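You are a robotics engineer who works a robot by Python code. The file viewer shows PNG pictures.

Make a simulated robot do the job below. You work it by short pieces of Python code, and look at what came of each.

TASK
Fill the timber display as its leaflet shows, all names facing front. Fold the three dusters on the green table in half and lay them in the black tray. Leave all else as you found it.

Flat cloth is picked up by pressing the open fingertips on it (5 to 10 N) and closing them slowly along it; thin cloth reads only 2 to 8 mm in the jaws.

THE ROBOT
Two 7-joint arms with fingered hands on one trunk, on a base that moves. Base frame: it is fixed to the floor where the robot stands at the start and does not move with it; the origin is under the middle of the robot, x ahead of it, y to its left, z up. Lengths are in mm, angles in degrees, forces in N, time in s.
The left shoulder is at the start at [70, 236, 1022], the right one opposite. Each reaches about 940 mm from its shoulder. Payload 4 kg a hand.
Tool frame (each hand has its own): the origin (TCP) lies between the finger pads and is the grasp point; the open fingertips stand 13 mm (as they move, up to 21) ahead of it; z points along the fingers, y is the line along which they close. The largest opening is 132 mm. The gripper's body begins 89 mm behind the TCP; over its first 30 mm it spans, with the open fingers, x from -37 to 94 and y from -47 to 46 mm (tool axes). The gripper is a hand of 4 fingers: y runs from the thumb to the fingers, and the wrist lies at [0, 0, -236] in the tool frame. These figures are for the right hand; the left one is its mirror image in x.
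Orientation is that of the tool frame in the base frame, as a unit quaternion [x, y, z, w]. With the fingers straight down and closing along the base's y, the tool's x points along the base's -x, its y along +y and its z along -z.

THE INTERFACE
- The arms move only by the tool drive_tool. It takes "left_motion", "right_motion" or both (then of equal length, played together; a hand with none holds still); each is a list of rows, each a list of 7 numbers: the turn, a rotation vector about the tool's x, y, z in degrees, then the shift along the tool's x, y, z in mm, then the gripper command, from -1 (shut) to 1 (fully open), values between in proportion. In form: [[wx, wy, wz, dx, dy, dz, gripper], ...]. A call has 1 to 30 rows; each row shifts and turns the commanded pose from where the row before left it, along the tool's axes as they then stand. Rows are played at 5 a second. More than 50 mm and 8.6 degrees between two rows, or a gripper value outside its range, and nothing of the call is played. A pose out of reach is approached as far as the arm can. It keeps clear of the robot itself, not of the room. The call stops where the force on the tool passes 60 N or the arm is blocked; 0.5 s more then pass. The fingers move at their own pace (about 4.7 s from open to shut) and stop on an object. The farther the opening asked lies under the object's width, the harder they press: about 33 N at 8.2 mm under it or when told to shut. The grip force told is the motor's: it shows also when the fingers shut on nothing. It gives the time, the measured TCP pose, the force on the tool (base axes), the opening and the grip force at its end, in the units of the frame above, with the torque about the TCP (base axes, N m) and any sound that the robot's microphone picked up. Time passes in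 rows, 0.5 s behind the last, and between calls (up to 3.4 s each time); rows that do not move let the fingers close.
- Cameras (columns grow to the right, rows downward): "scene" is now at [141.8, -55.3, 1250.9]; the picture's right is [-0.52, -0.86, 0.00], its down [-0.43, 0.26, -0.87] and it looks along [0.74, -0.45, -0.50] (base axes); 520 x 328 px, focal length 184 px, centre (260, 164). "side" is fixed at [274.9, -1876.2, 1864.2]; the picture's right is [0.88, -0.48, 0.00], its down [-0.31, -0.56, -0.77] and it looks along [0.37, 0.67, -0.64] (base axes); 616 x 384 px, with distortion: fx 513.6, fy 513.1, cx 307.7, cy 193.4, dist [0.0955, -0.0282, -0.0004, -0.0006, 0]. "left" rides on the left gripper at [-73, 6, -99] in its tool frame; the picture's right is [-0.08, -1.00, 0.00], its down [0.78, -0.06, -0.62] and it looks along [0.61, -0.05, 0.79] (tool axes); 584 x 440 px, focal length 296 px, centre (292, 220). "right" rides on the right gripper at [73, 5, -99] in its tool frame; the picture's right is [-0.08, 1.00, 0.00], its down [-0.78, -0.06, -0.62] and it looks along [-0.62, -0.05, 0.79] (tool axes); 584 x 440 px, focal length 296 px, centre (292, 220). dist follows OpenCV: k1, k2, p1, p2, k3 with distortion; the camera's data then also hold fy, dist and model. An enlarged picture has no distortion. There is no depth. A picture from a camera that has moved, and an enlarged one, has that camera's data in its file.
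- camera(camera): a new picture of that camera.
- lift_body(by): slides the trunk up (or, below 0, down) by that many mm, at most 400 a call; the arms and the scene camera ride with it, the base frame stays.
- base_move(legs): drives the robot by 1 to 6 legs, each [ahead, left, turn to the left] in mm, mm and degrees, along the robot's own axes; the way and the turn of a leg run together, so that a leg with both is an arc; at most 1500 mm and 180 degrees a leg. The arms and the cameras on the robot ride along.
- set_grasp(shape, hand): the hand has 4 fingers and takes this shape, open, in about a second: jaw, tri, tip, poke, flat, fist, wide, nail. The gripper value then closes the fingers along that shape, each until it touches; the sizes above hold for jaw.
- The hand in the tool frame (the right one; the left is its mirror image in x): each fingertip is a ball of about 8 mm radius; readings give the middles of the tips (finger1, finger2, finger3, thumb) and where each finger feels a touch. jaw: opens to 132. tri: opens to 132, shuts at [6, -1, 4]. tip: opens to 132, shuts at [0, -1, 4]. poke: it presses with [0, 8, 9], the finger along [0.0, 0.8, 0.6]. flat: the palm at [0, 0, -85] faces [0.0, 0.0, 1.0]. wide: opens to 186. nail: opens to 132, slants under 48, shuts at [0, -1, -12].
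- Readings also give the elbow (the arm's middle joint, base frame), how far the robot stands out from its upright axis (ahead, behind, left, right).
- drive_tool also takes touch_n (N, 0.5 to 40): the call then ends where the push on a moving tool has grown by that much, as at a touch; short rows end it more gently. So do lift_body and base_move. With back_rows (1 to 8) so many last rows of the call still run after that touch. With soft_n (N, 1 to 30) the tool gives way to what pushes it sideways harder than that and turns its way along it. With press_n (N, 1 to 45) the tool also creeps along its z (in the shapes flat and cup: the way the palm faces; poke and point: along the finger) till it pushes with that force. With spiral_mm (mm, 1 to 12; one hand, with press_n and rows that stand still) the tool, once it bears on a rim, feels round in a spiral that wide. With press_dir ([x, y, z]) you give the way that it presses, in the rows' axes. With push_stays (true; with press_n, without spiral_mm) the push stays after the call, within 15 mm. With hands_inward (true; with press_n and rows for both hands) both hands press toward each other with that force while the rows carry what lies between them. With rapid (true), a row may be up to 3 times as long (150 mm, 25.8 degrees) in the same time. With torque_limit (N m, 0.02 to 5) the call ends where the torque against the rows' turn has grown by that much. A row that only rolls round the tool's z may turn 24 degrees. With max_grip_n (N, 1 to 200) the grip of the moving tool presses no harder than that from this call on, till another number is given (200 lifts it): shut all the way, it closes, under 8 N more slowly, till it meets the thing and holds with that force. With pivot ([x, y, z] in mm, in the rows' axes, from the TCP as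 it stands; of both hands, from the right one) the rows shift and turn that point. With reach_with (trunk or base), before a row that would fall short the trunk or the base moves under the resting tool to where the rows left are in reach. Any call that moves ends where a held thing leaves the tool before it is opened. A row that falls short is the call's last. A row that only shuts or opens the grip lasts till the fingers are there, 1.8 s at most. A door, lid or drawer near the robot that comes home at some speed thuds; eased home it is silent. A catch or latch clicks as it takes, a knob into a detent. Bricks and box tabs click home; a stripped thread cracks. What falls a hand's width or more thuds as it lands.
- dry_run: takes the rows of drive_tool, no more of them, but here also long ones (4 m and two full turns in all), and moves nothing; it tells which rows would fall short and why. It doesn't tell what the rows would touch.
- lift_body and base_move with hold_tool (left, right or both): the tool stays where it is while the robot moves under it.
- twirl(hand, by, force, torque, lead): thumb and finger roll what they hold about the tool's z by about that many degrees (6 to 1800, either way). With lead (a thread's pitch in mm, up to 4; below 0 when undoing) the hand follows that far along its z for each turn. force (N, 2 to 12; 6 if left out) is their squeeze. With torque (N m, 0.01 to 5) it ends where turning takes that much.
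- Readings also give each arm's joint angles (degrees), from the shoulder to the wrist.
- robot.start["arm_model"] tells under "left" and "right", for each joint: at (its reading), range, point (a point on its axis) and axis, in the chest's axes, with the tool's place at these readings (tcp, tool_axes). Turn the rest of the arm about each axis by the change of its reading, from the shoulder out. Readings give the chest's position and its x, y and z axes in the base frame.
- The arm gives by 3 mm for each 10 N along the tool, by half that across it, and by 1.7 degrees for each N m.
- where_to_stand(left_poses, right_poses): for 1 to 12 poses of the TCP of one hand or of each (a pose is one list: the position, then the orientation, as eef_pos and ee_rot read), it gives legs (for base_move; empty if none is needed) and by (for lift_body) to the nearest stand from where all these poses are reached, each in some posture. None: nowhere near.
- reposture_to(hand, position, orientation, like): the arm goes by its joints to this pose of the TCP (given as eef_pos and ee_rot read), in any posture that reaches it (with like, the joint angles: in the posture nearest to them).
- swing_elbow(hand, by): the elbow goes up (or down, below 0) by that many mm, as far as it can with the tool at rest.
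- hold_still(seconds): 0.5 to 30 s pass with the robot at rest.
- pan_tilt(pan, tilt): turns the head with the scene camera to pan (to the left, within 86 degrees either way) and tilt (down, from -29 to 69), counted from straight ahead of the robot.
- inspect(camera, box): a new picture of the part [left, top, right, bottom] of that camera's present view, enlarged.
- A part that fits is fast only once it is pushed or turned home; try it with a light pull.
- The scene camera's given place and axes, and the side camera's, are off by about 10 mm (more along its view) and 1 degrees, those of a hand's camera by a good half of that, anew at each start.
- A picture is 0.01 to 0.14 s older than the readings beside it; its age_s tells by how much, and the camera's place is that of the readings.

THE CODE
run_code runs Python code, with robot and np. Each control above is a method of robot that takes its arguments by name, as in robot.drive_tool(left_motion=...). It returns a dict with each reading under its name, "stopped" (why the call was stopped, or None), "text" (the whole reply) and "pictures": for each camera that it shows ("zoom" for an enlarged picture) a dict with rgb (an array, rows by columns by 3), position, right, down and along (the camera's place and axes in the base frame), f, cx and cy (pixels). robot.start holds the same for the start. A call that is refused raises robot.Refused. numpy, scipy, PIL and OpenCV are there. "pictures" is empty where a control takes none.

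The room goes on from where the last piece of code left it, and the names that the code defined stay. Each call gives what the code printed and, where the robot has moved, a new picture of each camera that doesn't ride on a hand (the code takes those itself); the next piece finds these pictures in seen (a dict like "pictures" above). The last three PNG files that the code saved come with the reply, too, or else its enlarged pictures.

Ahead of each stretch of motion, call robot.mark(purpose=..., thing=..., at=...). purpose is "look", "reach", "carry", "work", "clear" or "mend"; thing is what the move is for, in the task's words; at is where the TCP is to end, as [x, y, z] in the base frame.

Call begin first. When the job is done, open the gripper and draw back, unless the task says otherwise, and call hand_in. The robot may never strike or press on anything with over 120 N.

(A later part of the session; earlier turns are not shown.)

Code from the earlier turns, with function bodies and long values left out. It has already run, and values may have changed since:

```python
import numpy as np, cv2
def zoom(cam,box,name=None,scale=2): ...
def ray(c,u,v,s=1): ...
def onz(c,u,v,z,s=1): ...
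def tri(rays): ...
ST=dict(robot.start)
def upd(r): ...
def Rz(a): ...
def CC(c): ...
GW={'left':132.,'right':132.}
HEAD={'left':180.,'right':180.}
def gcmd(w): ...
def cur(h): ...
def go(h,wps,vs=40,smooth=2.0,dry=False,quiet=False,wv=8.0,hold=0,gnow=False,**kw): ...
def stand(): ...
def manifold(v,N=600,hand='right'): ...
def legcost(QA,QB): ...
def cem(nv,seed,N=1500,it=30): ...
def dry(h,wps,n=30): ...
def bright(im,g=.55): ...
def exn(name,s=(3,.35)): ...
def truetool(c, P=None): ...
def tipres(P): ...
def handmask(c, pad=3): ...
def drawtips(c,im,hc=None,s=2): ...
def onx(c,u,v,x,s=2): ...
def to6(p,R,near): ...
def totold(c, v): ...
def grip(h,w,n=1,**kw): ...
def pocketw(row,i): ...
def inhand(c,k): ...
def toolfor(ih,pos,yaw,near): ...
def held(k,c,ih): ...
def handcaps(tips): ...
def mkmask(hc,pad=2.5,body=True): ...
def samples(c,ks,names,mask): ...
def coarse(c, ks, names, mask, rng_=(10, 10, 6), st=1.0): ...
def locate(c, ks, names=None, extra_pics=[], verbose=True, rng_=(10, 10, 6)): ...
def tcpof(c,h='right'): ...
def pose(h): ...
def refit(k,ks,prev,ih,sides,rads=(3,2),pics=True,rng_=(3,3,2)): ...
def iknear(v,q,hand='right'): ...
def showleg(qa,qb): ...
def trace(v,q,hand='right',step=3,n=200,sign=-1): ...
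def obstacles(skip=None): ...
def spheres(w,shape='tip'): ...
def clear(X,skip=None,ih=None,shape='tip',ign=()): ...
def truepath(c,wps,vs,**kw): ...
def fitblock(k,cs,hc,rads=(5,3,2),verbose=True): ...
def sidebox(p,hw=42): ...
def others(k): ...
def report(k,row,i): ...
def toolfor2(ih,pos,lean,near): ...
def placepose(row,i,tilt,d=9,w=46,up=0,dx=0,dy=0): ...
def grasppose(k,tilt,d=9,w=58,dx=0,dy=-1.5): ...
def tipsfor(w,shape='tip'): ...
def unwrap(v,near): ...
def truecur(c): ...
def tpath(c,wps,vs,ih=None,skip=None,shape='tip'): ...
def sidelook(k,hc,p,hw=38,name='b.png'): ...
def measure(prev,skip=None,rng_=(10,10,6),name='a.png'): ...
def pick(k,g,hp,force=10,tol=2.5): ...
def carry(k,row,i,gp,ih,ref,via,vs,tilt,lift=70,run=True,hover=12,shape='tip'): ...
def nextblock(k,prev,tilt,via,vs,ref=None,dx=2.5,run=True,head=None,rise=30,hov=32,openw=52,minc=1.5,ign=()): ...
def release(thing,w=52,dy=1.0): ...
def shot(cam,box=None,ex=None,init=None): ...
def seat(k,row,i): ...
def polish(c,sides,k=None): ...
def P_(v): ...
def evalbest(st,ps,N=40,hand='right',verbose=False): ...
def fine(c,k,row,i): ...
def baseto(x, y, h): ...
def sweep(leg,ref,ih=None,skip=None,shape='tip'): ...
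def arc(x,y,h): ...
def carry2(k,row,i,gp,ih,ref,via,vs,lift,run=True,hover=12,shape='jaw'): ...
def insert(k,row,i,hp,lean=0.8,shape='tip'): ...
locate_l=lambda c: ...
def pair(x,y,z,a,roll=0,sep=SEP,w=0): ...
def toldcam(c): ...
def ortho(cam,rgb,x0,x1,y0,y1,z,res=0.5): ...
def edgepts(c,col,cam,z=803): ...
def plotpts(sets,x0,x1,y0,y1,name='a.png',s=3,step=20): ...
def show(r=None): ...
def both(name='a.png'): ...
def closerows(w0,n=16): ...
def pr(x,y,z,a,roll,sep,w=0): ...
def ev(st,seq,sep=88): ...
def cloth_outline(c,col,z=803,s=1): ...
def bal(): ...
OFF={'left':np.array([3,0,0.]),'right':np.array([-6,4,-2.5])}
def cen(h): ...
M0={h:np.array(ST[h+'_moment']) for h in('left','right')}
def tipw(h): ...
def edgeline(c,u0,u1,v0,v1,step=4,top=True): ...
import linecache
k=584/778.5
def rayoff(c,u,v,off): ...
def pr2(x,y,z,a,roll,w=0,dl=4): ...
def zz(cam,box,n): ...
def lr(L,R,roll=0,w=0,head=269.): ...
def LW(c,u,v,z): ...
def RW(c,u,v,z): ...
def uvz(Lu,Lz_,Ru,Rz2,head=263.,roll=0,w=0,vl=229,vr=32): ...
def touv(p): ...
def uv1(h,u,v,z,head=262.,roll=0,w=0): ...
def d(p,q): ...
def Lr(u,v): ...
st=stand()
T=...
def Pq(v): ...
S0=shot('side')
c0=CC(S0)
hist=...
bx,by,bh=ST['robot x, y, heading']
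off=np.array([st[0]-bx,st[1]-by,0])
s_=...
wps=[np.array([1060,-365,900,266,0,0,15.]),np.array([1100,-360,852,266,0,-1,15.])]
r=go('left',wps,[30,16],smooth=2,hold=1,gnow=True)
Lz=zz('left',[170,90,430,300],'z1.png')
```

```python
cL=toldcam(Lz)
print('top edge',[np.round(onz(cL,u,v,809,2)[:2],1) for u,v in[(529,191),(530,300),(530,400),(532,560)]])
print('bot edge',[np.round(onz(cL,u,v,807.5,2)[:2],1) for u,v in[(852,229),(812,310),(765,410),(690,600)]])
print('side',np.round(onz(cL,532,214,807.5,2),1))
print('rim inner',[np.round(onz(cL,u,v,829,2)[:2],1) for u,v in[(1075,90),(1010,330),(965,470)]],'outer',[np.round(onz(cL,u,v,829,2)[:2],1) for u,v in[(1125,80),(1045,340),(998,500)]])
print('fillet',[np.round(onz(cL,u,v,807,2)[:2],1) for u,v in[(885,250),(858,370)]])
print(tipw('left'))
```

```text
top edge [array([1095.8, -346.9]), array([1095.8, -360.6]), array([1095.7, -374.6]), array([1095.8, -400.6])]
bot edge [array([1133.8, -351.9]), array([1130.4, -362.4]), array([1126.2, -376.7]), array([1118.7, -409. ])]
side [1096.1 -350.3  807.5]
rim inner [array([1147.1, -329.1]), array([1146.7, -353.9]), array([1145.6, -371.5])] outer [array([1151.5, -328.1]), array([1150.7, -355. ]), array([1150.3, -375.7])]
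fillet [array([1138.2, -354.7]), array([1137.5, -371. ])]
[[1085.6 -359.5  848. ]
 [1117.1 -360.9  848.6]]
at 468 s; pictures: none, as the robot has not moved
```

```python
Lg=np.array([1102.3,-362,826,267,0,-3,18.])
r=go('left',[Lg],[9],smooth=1.5,hold=1,gnow=True);M0['left']=np.array(ST['left_moment']);print(M0['left'],tipw('left'))
g=gcmd(18)
r=upd(robot.drive_tool(left_motion=[[0,0,0,0,0,2.0,g],[0,0,0,0,0,1.5,g]]+[[0,0,0,0,0,0,g]]*4,press_n=4))
show(r);bal();print(tipw('left'));Lz=zz('left',[170,110,430,300],'z1.png');Sz=zz('side',[285,103,325,135],'z2.png')
```

```text
left t 469.6 rows 6 stop: None | at [1103.2 -363.9  826.8  267.3   -0.2   -2.9] err [ 0.9 -1.9  0.8  0.3 -0.2  0.1] F [-2.2, -0.1, 3.6] w 17.1 gf 0.0 q [  74.    7. -124.   31.  -57.   23.  -37.]
   left_touch [None, None, None, [0.0, -36.3, -9.2]]
[-0.  -0.1 -0. ] [[1086.5 -362.4  822.2]
 [1120.6 -363.4  823.3]]
left t 471.3 [1102.9 -364.3  824.6  267.3   -0.1   -2.8   18. ] F [-5.7, 0.9, 5.5] M [-0.05, -0.22, 0.02] w 18.3 gf 0.2 tips [[-22.3, 101.5, -10.7], [0.0, 16.9, 5.7], [22.7, 99.9, -10.2], [0.0, -18.5, 3.2]] q [  74.    7. -125.   30.  -57.   23.  -37.]
right t 471.3 [ 905.6 -567.1  950.2  266.     0.2   -0.1   40. ] F [0.0, 0.5, 0.1] M [-0.08, -0.02, 0.01] w 38.9 gf 0.1 tips [[23.0, 103.0, -11.6], [-1.1, 27.3, 4.0], [-22.9, 96.8, -7.3], [0.4, -29.5, 4.2]] q [  93.   11. -118.   85.  -62.    5.  -34.]
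stopped None [('left_touch', [None, None, None, [0.2, -36.2, -10.9]])]
left z 824.5 Fz 5.5 centre toward thumb (mm) 28.8
right z 950.3 Fz 0.1 centre toward thumb (mm) -300.0
[[1086.3 -362.7  819.6]
 [1121.7 -364.4  820.4]]
at 471 s; pictures: scene, side, z1.png, z2.png
```

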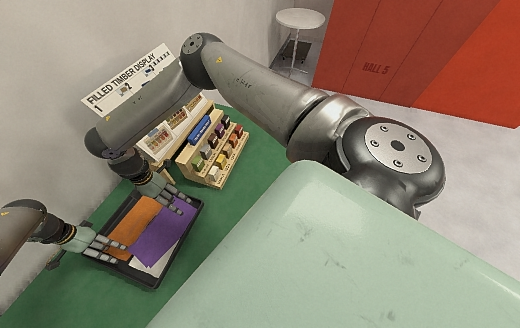

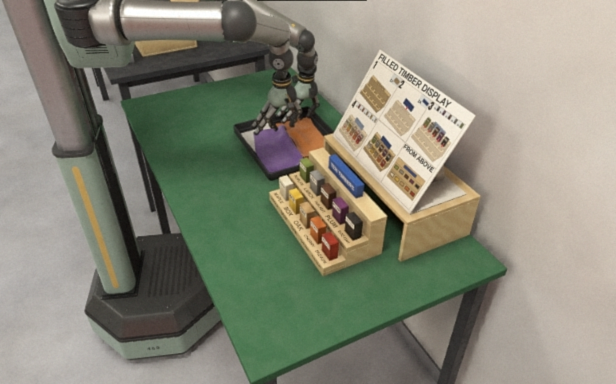

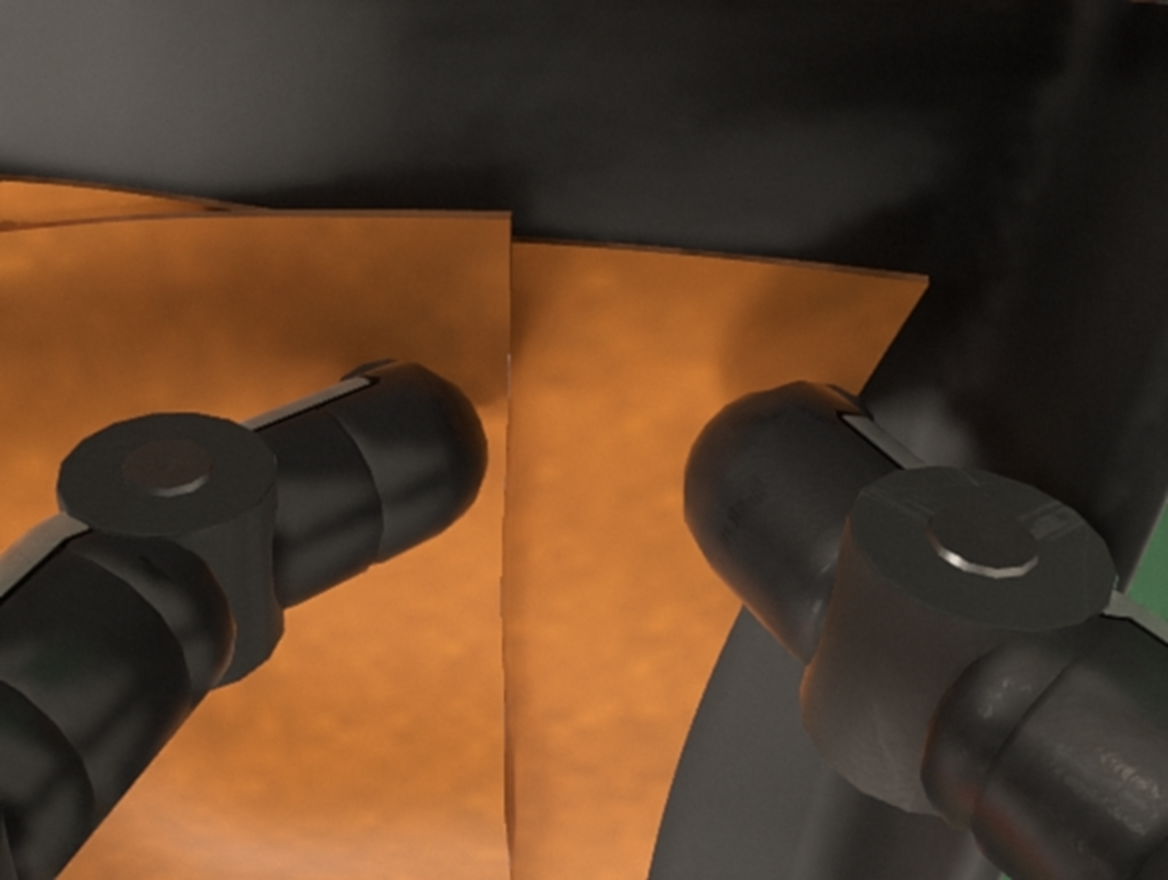

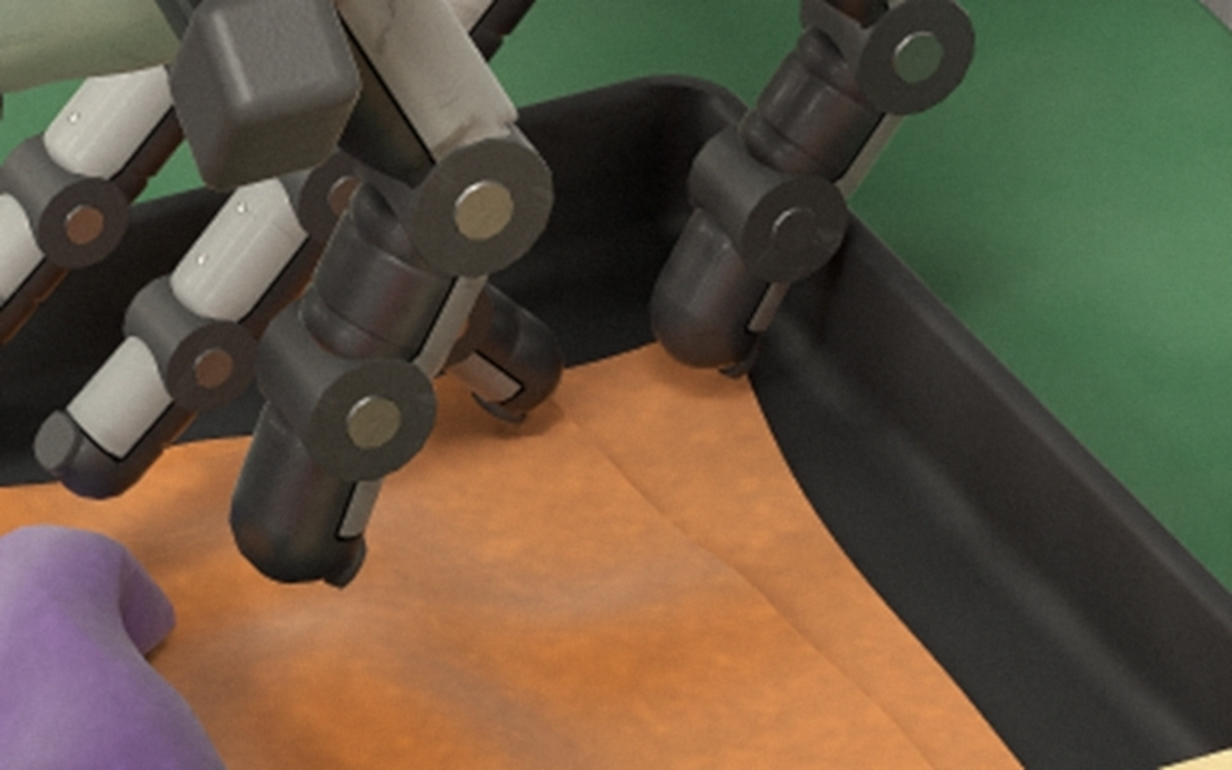

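```python
g=gcmd(13)
r=upd(robot.drive_tool(left_motion=[[0,0,0,0,3.5,-1.5,g],[0,0,0,0,2.5,0,g],[0,0,0,0,0,0,g]]));GW['left']=13
print(cur('left'),ST['left_ft_force'],ST['left_moment'],[(k_,r[k_]) for k_ in r if 'touch' in k_]);M0['left']=np.array(ST['left_moment'])
r=upd(robot.drive_tool(left_motion=[[0,0,0,0,0,2.0,g],[0,0,0,0,0,1.5,g]]+[[0,0,0,0,0,0,g]]*4,press_n=4))
show(r);bal();print(tipw('left'));Lz=zz('left',[170,110,430,300],'z1.png');Sz=zz('side',[285,103,325,135],'z2.png')
```

```text
[1096.4 -361.7  825.7  267.3   -0.1   -3.1   13. ] [0.3, 0.7, 0.0] [-0.11, 0.04, 0.02] []
left t 474.9 [1096.2 -362.5  820.8  267.3   -0.2   -3.    13. ] F [-0.5, 0.9, 5.3] M [-0.01, -0.01, 0.01] w 13.9 gf 0.1 tips [[-23.5, 102.7, -12.5], [-0.4, 13.6, 6.0], [23.0, 103.8, -12.9], [-0.3, -16.5, 3.1]] q [  74.    9. -123.   34.  -57.   20.  -36.]
right t 474.9 [ 906.2 -566.9  949.8  266.     0.2   -0.2   40. ] F [-0.5, 0.2, -0.4] M [-0.03, -0.1, 0.01] w 38.9 gf 0.2 tips [[23.0, 103.0, -11.6], [-1.1, 27.3, 4.0], [-22.9, 96.8, -7.3], [0.4, -29.5, 4.2]] q [  93.   11. -118.   85.  -62.    5.  -34.]
stopped None []
left z 821.0 Fz 5.3 centre toward thumb (mm) 10.6
right z 949.9 Fz -0.4 centre toward thumb (mm) -128.0
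[[1082.6 -360.7  815.7]
 [1112.8 -362.2  817.1]]
at 475 s; pictures: scene, side, z1.png, z2.png
```

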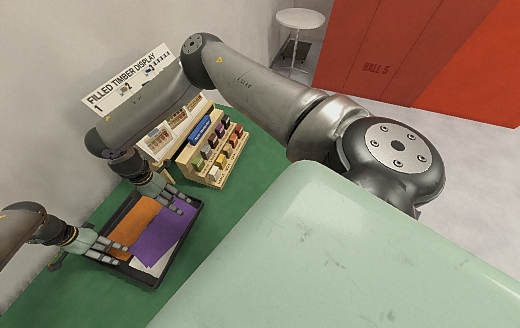

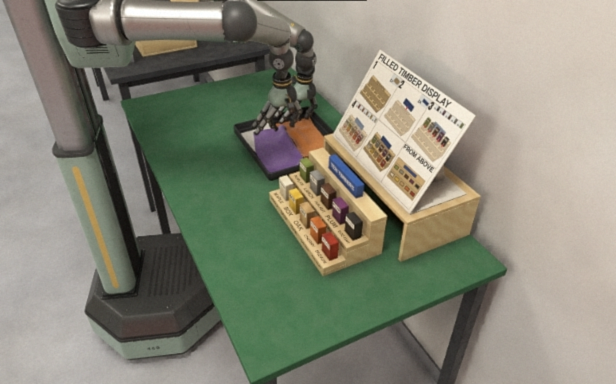

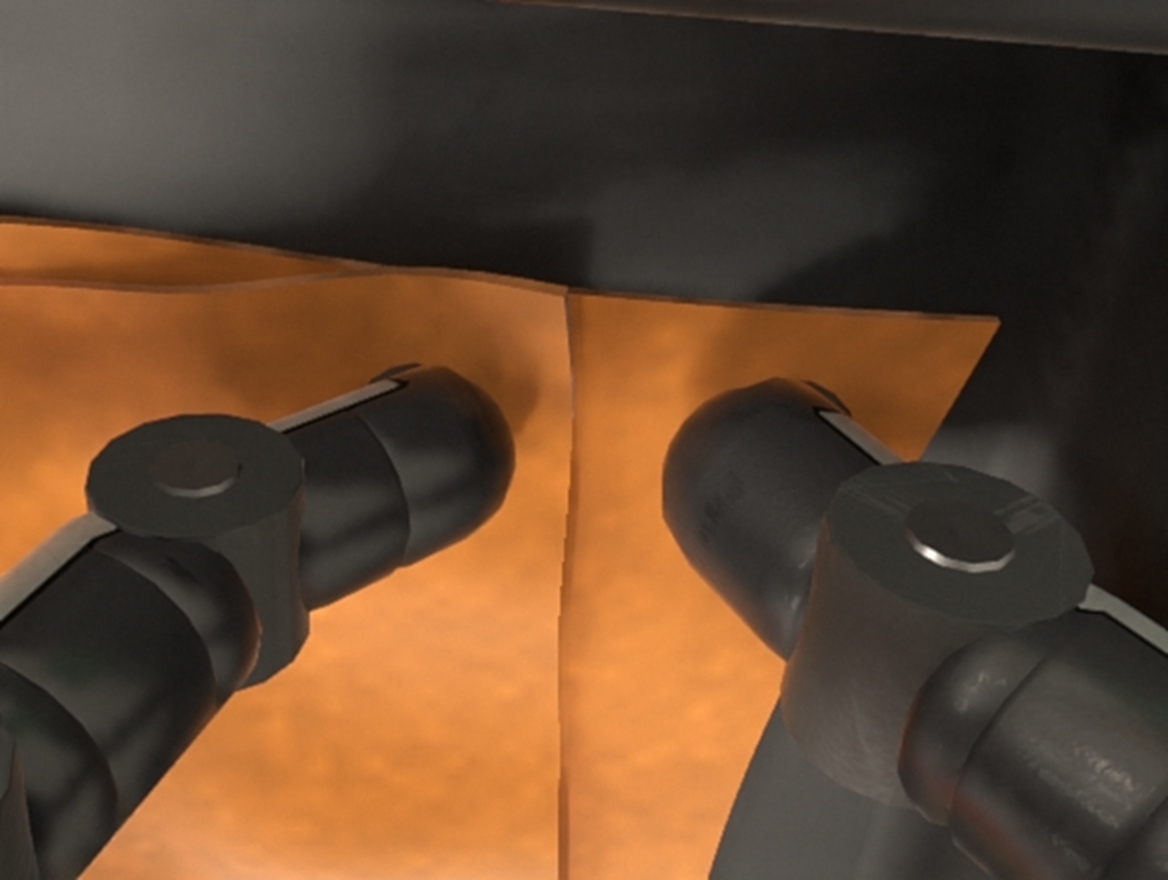

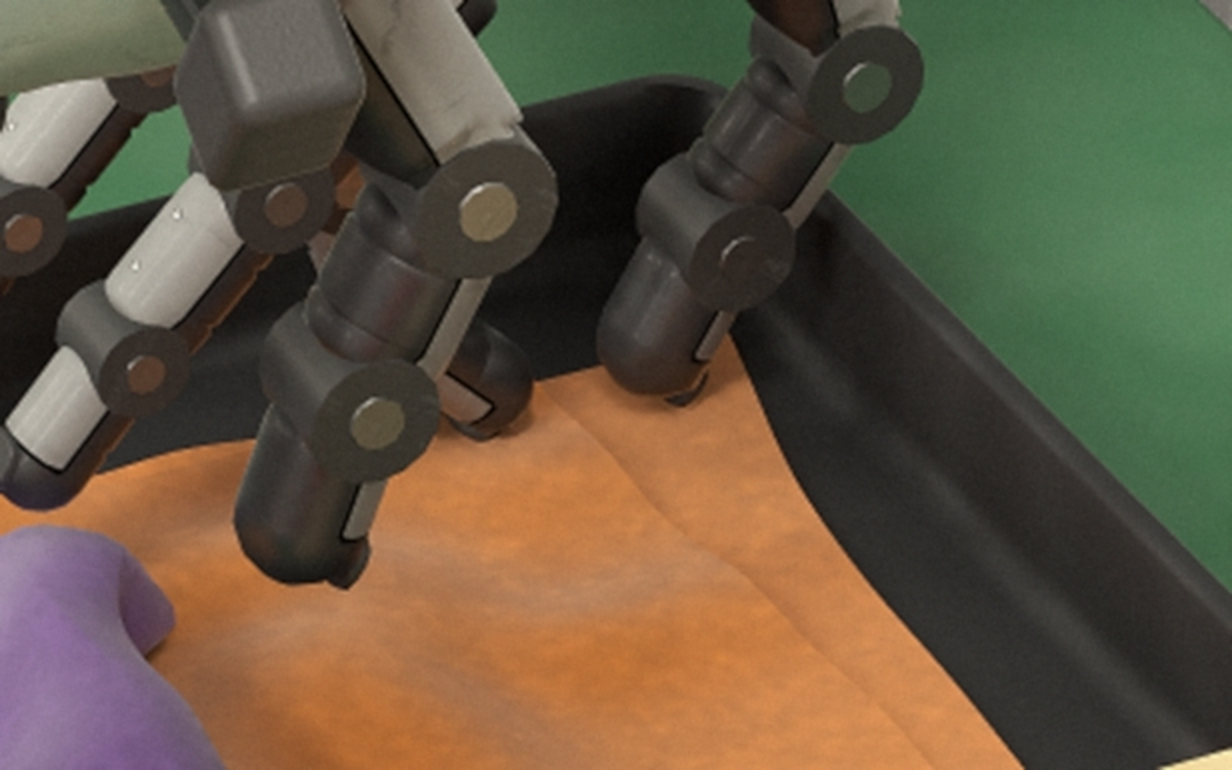

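```python
c=cur('left');print(gcmd(0))
robot.mark(purpose='mend',thing='orange duster',at=[1103,-362,822])
r=go('left',[c+[6.5,-0.3,0,0,0,1.5,-13]],[1.7],smooth=0.2,gnow=True,hold=2,press_n=4,max_grip_n=7)
show(r);bal();print(tipw('left'));Lz=zz('left',[170,110,430,300],'z1.png');Sz=zz('side',[285,103,325,135],'z2.png')
```

```text
-1.0
left t 476.8 rows 7 stop: None | at [1102.5 -362.1  821.   267.2   -0.2   -1.6] err [-0.2  0.8  0.1 -0.1 -0.1 -0.1] F [-0.3, -0.2, 2.3] w 0.0 gf 7.7 q [  74.   10. -122.   35.  -56.   18.  -36.]
left t 476.8 [1102.5 -362.1  821.   267.2   -0.2   -1.6    0. ] F [-0.3, -0.2, 2.3] M [-0.02, 0.0, 0.0] w 0.0 gf 7.7 tips [[-22.8, 96.1, -7.0], [-0.6, 8.1, 4.8], [22.2, 95.7, -7.4], [0.6, -4.3, 4.9]] q [  74.   10. -122.   35.  -56.   18.  -36.]
right t 476.8 [ 906.  -567.   949.8  266.     0.2   -0.2   40. ] F [-0.6, -0.1, -0.2] M [0.02, -0.12, 0.01] w 38.9 gf 0.0 tips [[23.0, 103.0, -11.6], [-1.1, 27.3, 4.0], [-22.9, 96.8, -7.3], [0.4, -29.5, 4.2]] q [  93.   11. -118.   85.  -62.    5.  -34.]
stopped None []
left z 820.9 Fz 2.3 centre toward thumb (mm) 19.0
right z 950.0 Fz -0.2 centre toward thumb (mm) -85.6
[[1094.7 -360.2  816.3]
 [1107.  -362.   815.9]]
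at 477 s; pictures: scene, side, z1.png, z2.png
```

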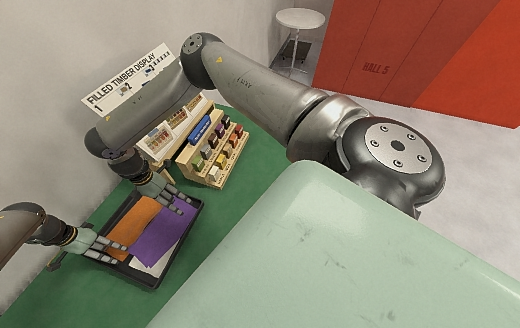

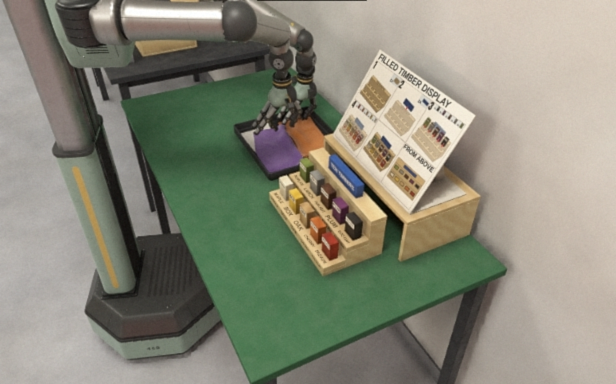

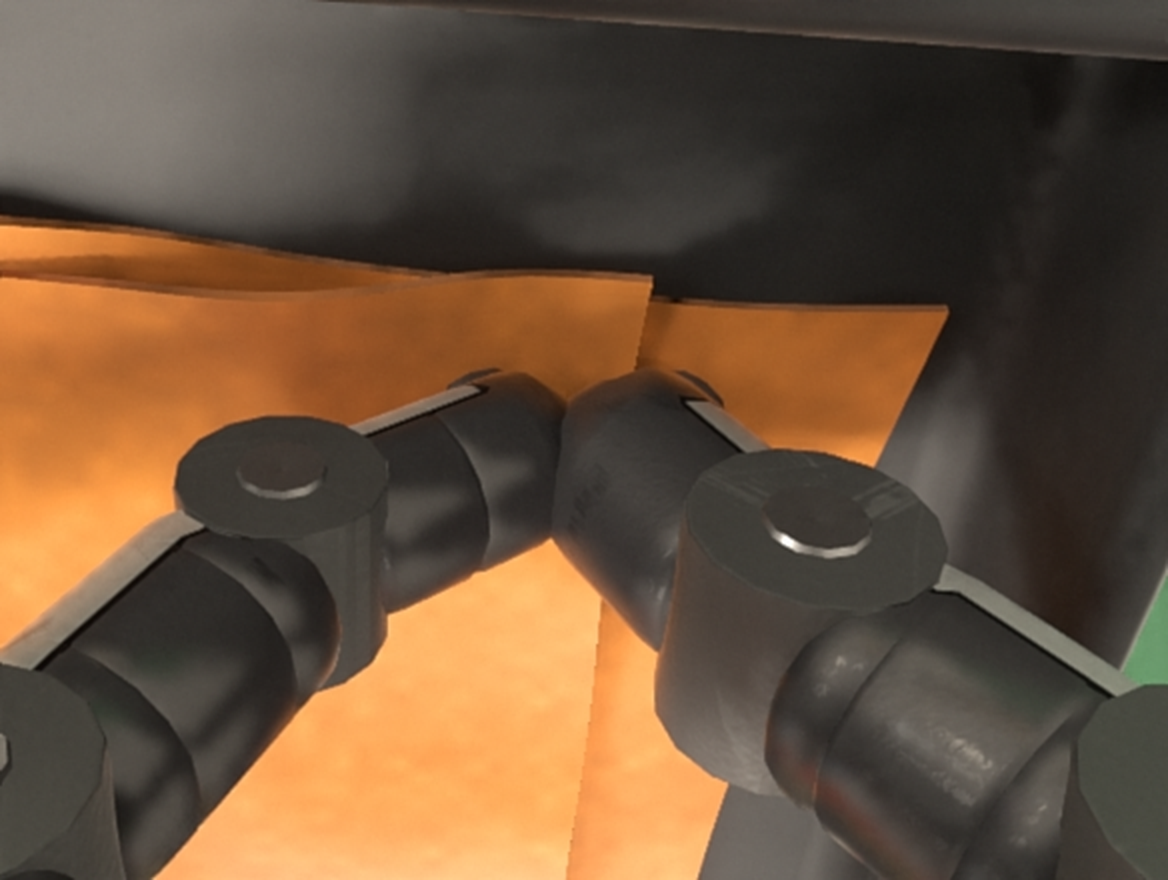

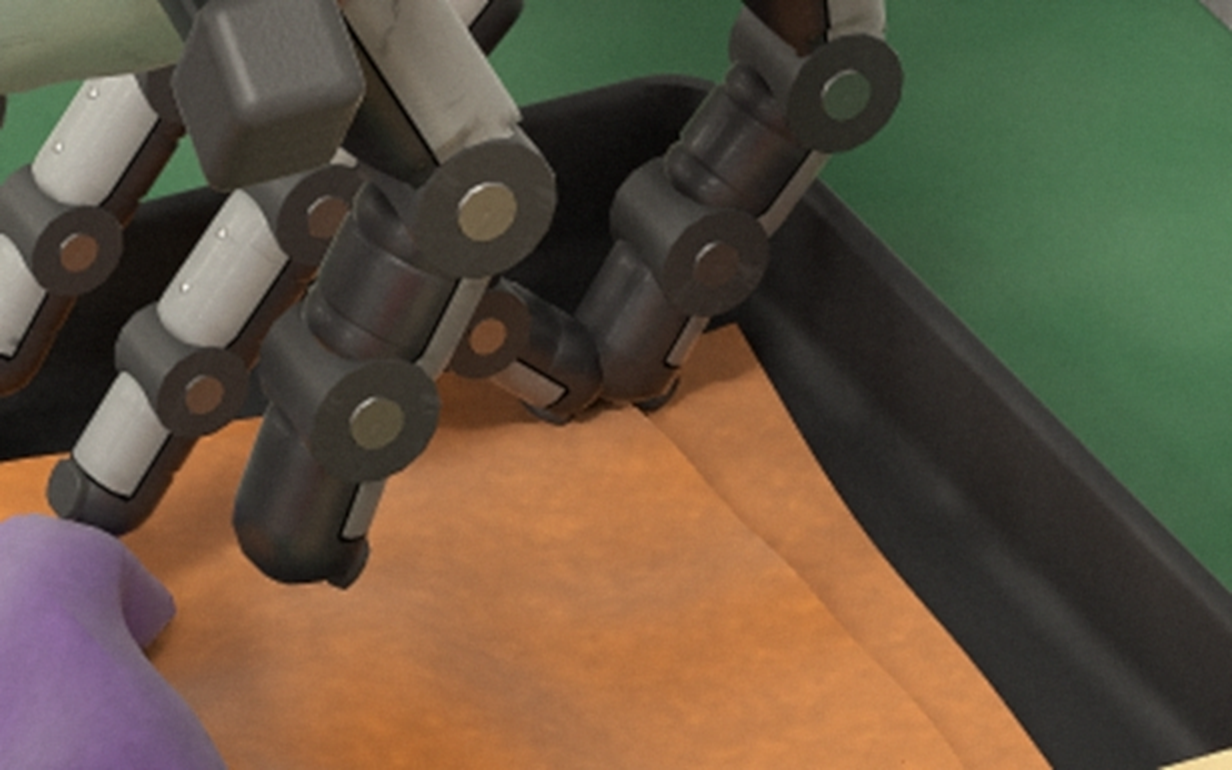

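```python
c=cur('left')
robot.mark(purpose='clear',thing='orange duster',at=[1040,-370,930])
r=go('left',[c+[-1,0,14,0,0,0,0],c+[-10,0,45,0,0,1.5,14],np.array([1040,-372,935,266,0,0,30.])],[7,14,24],smooth=1.5,hold=1)
show(r);W3=both();Sz=zz('side',[228,100,333,180],'z3.png');Cz=zz('scene',[80,175,220,300],'z2.png')
```

```text
left t 480.2 rows 11 stop: None | at [1039.7 -373.   933.5  266.1    0.3   -0.1] err [-0.3 -1.  -1.5  0.1  0.3 -0.1] F [0.1, 0.0, 0.3] w 29.3 gf 0.1 q [  87.   25. -112.   76.  -67.    2.  -20.]
left t 480.2 [1039.7 -373.   933.5  266.1    0.3   -0.1   30. ] F [0.1, 0.0, 0.3] M [0.01, 0.02, 0.01] w 29.3 gf 0.1 tips [[-23.6, 101.9, -11.8], [-0.1, 22.4, 5.0], [22.6, 101.9, -11.7], [0.3, -23.4, 3.5]] q [  87.   25. -112.   76.  -67.    2.  -20.]
right t 480.2 [ 906.4 -567.1  949.8  266.     0.2   -0.2   40. ] F [-0.3, 0.0, -0.2] M [0.01, -0.06, 0.0] w 38.9 gf 0.1 tips [[23.0, 103.0, -11.6], [-1.1, 27.3, 4.0], [-22.9, 96.8, -7.3], [0.4, -29.5, 4.2]] q [  93.   11. -118.   85.  -62.    5.  -34.]
stopped None []
at 480 s; pictures: scene, side, a.png, z3.png, z2.png
```

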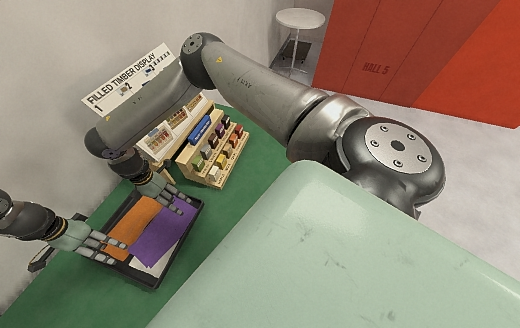

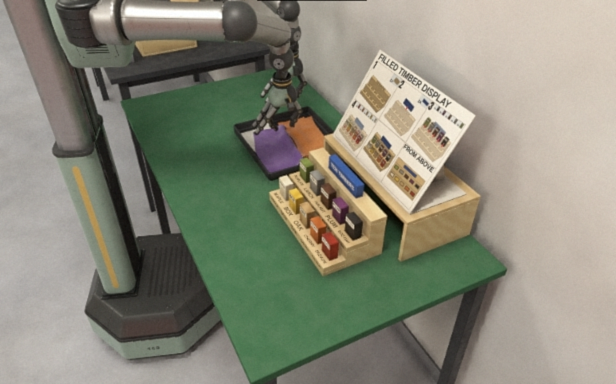

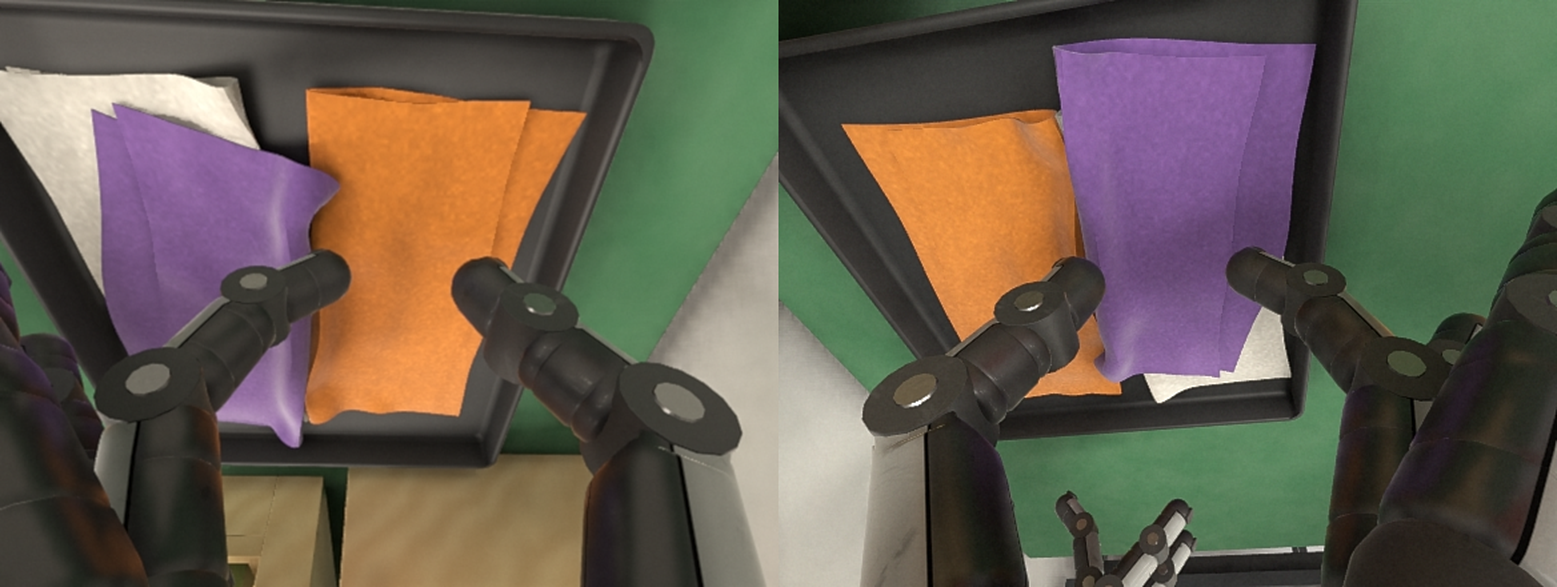

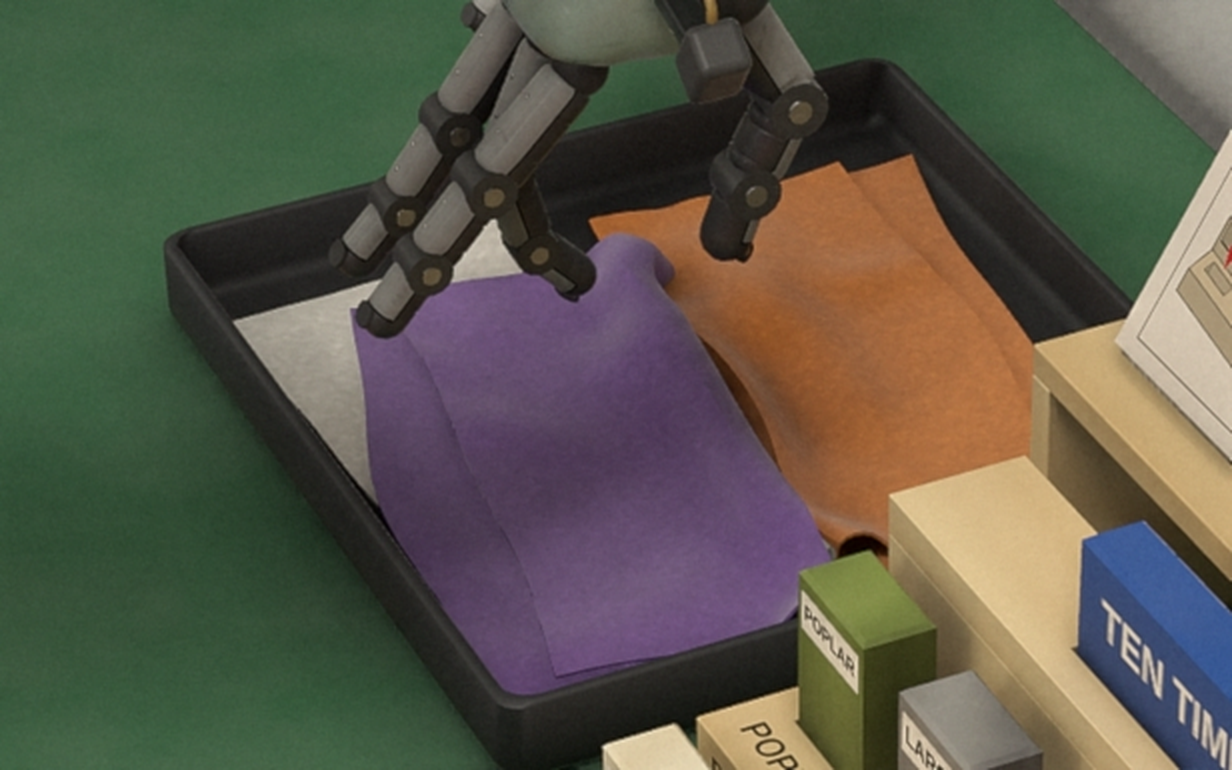

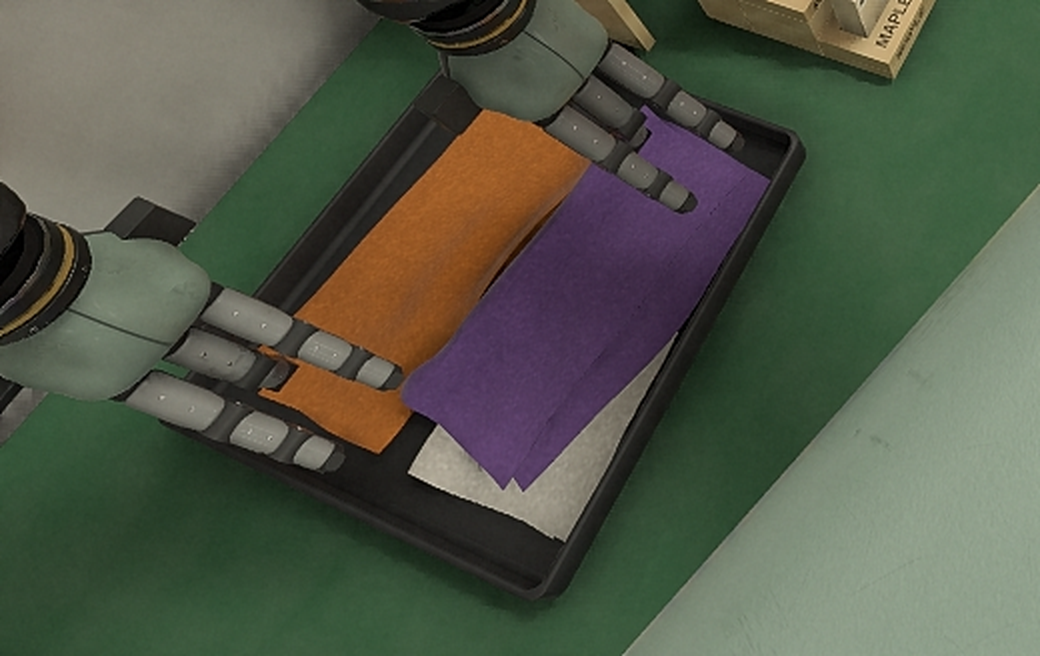

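```python
cS=CC(Sz)
def Lray(u,v):o,d_=ray(toldcam(W3[0]),u*k,v*k);return o-OFF['left'],d_
p1,e1_=tri([Lray(530,101),ray(cS,839,162,2)]);p2,e2_=tri([Lray(587,113),ray(cS,912,155,2)]);print(p1,e1_,p2,e2_,np.linalg.norm(p1-p2))
print('orange L',d(LW(W3[0],530,101,810),LW(W3[0],587,113,808)),'fold',LW(W3[0],307,88,812))
Lz=zz('left',[220,40,460,220],'z1.png');Rz_=zz('right',[30,15,430,300],'z2.png');Sz2=zz('side',[285,103,320,135],'z3.png')
```

```text
[1108.  -347.5  810.5] [0.9, 0.9] [1139.3 -353.3  808.1] [0.5, 0.5] 31.949287394880987
orange L (array([1107., -347.]), array([1139., -353.]), 32.1) fold [ 995.4 -342.   812. ]
at 480 s; pictures: z1.png, z2.png, z3.png
```

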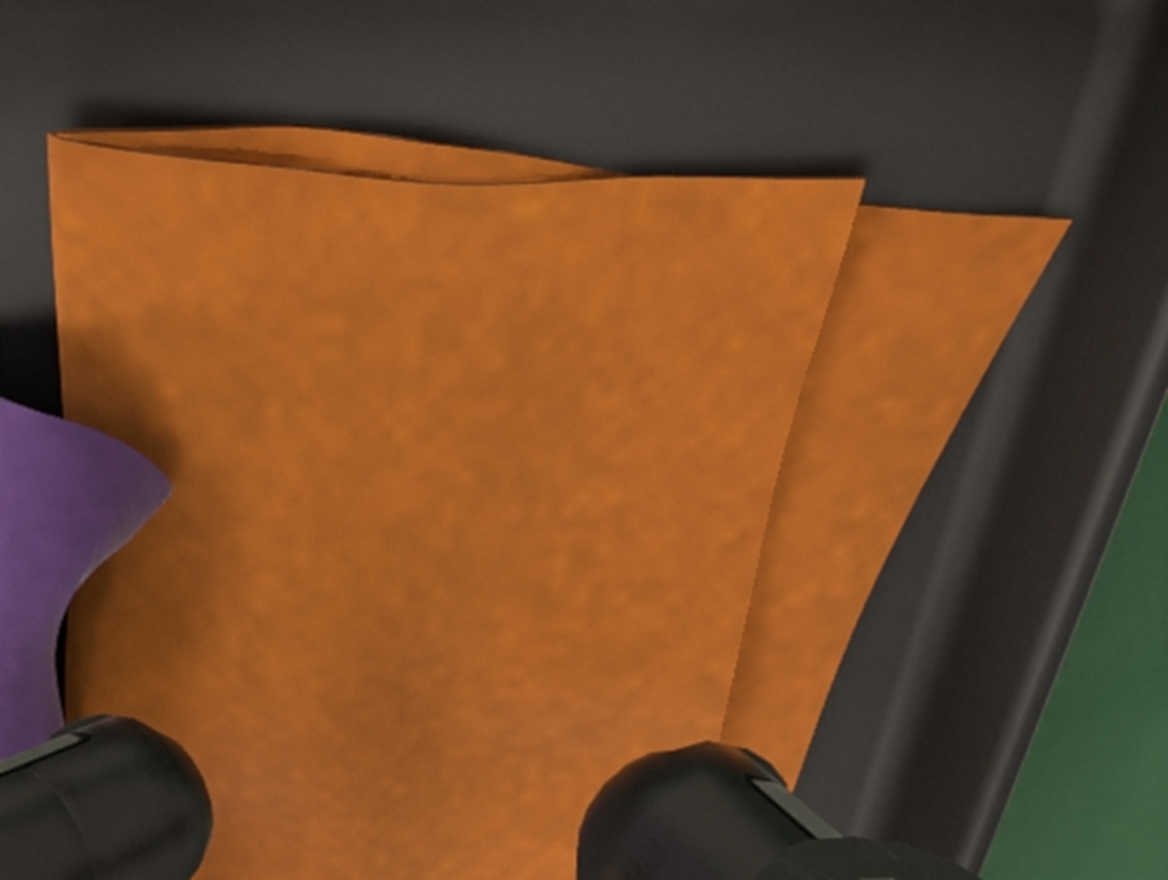

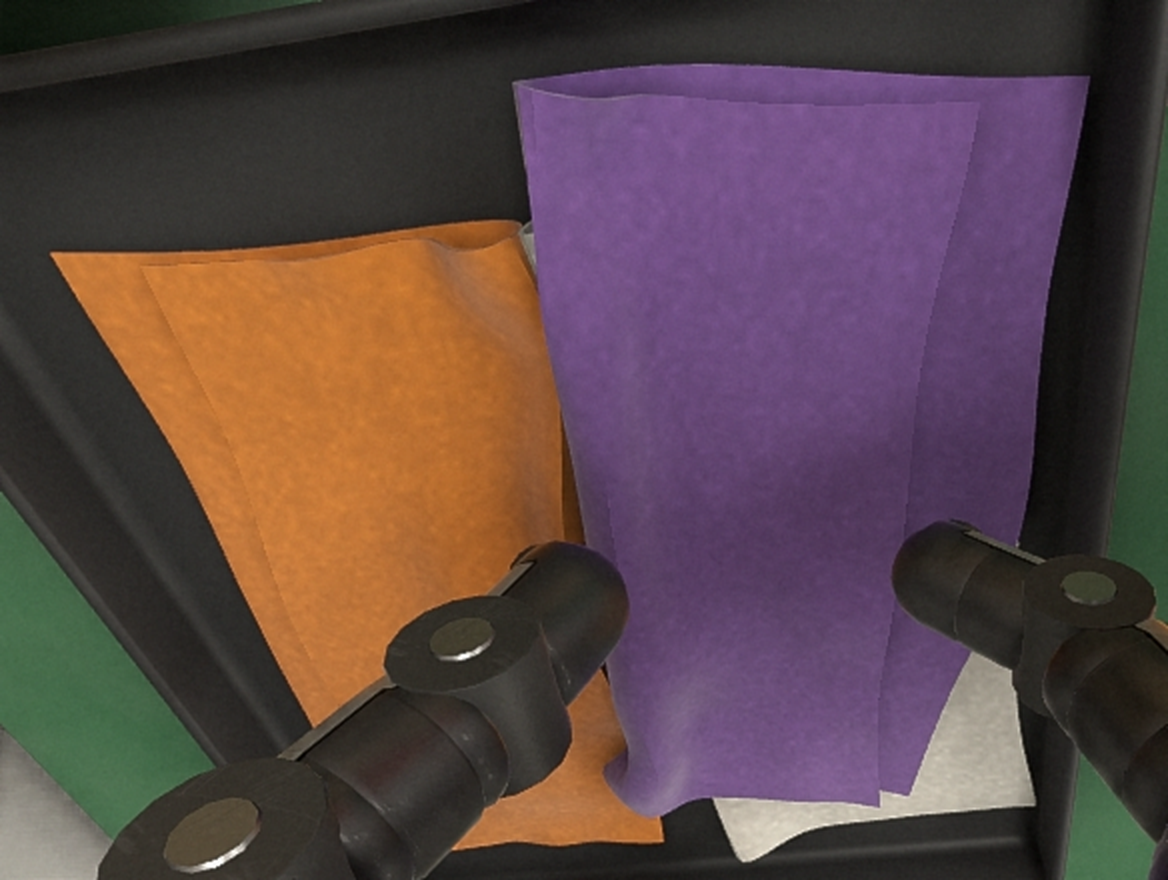

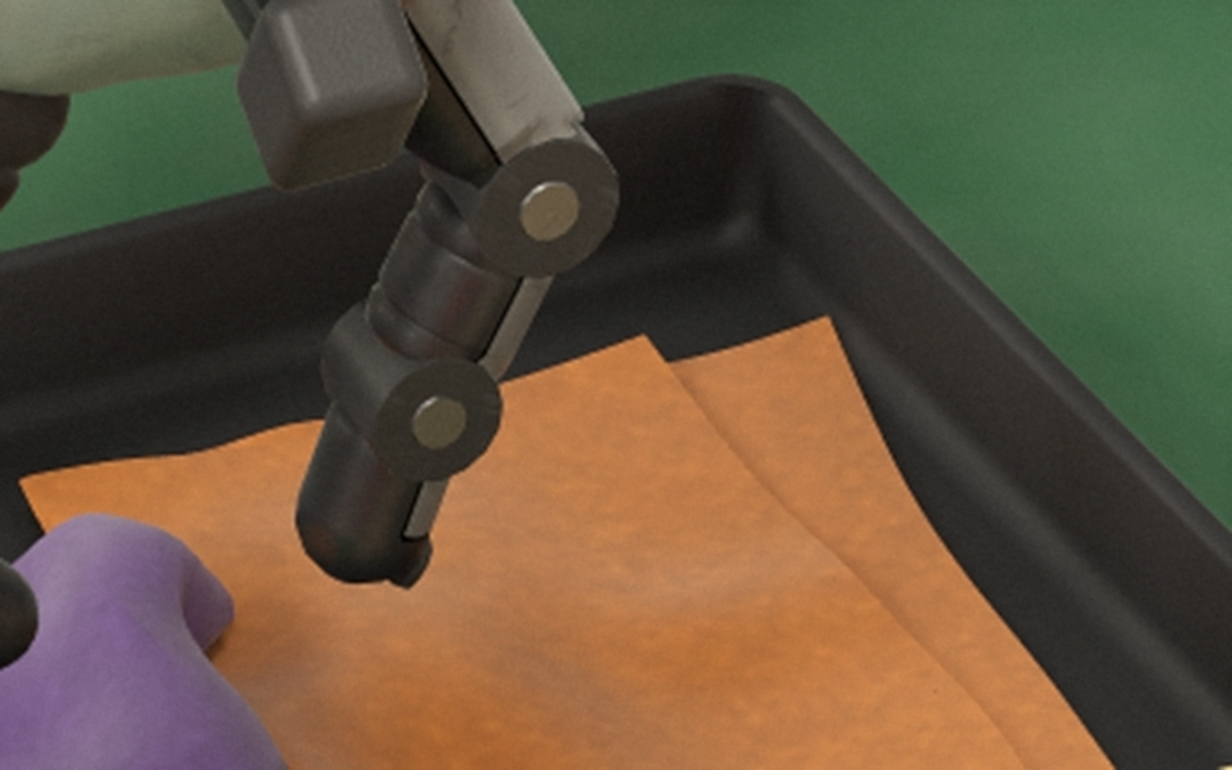

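```python
print(cur('left'),cur('right'),GW,HEAD)
r=robot.camera(camera='side'); 
from PIL import Image
Image.fromarray(r['pictures']['side']['rgb']).save('s.png')
r=robot.camera(camera='scene'); 
Image.fromarray(r['pictures']['scene']['rgb']).save('sc.png')
```

```text
[1039.7 -373.   933.5  266.1    0.3   -0.1   30. ] [ 906.4 -567.1  949.8  266.     0.2   -0.2   40. ] {'left': np.float64(30.0), 'right': np.float64(40.0)} {'left': np.float64(266.0), 'right': np.float64(266.0)}
at 480 s; pictures: s.png, sc.png
```

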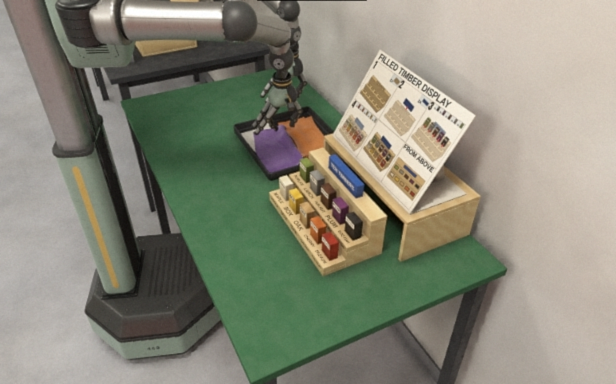

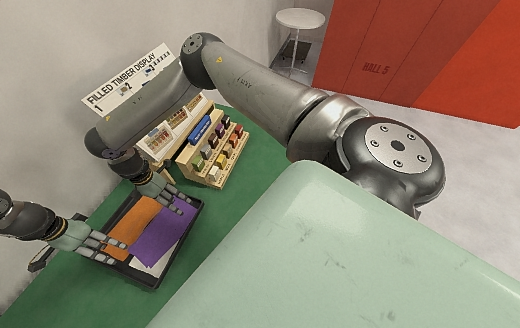

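```python
L=[[1000,-345,1000,266,0,0,60],[850,-230,1030,266,0,0,120]]
R=[[885,-567,1000,266,0,0,60],[770,-570,1030,266,0,0,120]]
X=go(['left','right'],[L,R],vs=40,dry=True)
print(np.round(X[0]));print(np.round(X[1]))
print({k:ST[k] for k in ST if 'elbow' in k or 'joint' in k})
```

```text
9 rows; every row is in reach
left fingertips at the last pose, as now bent (base frame): [[751.0, -198.0, 1041.0], [828.0, -226.0, 1025.0], [747.0, -244.0, 1042.0], [875.0, -230.0, 1026.0]]
right fingertips at the last pose, as now bent (base frame): [[665.0, -587.0, 1042.0], [743.0, -569.0, 1025.0], [674.0, -542.0, 1037.0], [798.0, -573.0, 1026.0]]
[[1040. -373.  933.  266.    0.   -0.   30.]
 [1035. -370.  942.  266.    0.   -0.   34.]
 [1021. -360.  965.  266.    0.   -0.   44.]
 [1000. -344.  991.  266.    0.   -0.   58.]
 [ 973. -324. 1005.  266.    0.   -0.   71.]
 [ 942. -300. 1012.  266.    0.    0.   83.]
 [ 911. -277. 1018.  266.    0.    0.   96.]
 [ 880. -253. 1024.  266.    0.    0.  108.]
 [ 858. -236. 1028.  266.    0.    0.  117.]
 [ 850. -230. 1030.  266.    0.    0.  120.]]
[[ 906. -567.  950.  266.    0.   -0.   40.]
 [ 904. -567.  956.  266.    0.   -0.   42.]
 [ 896. -567.  973.  266.    0.   -0.   49.]
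 [ 883. -567.  993.  266.    0.   -0.   60.]
 [ 864. -568. 1005.  266.    0.   -0.   71.]
 [ 840. -568. 1012.  266.    0.    0.   83.]
 [ 817. -569. 1018.  266.    0.    0.   96.]
 [ 793. -569. 1024.  266.    0.    0.  108.]
 [ 776. -570. 1028.  266.    0.    0.  117.]
 [ 770. -570. 1030.  266.    0.    0.  120.]]
{'left_joint angles': [86.8, 25.2, -111.8, 76.4, -67.0, 2.2, -20.0], 'left_elbow': [926.1, -136.1, 1359.8], 'right_joint angles': [92.9, 11.4, -118.2, 85.0, -62.5, 5.1, -33.6], 'right_elbow': [709.8, -732.9, 1392.0], "left joints allow a turn about the tool's z of": [170.0, -200.0], "right joints allow a turn about the tool's z of": [200.0, -150.0]}
at 480 s; pictures: scene, side
```

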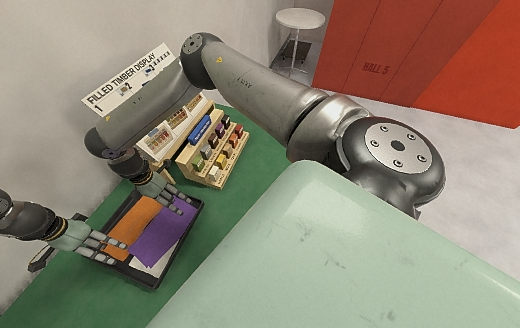

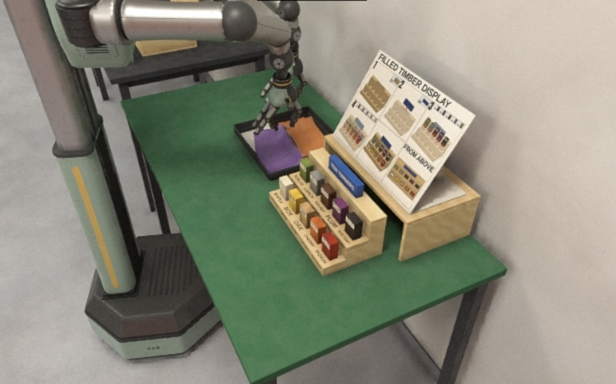

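```python
both()
zoom('side',[228,100,333,180],'z1.png')
```

```text
at 480 s; pictures: a.png, z1.png
```

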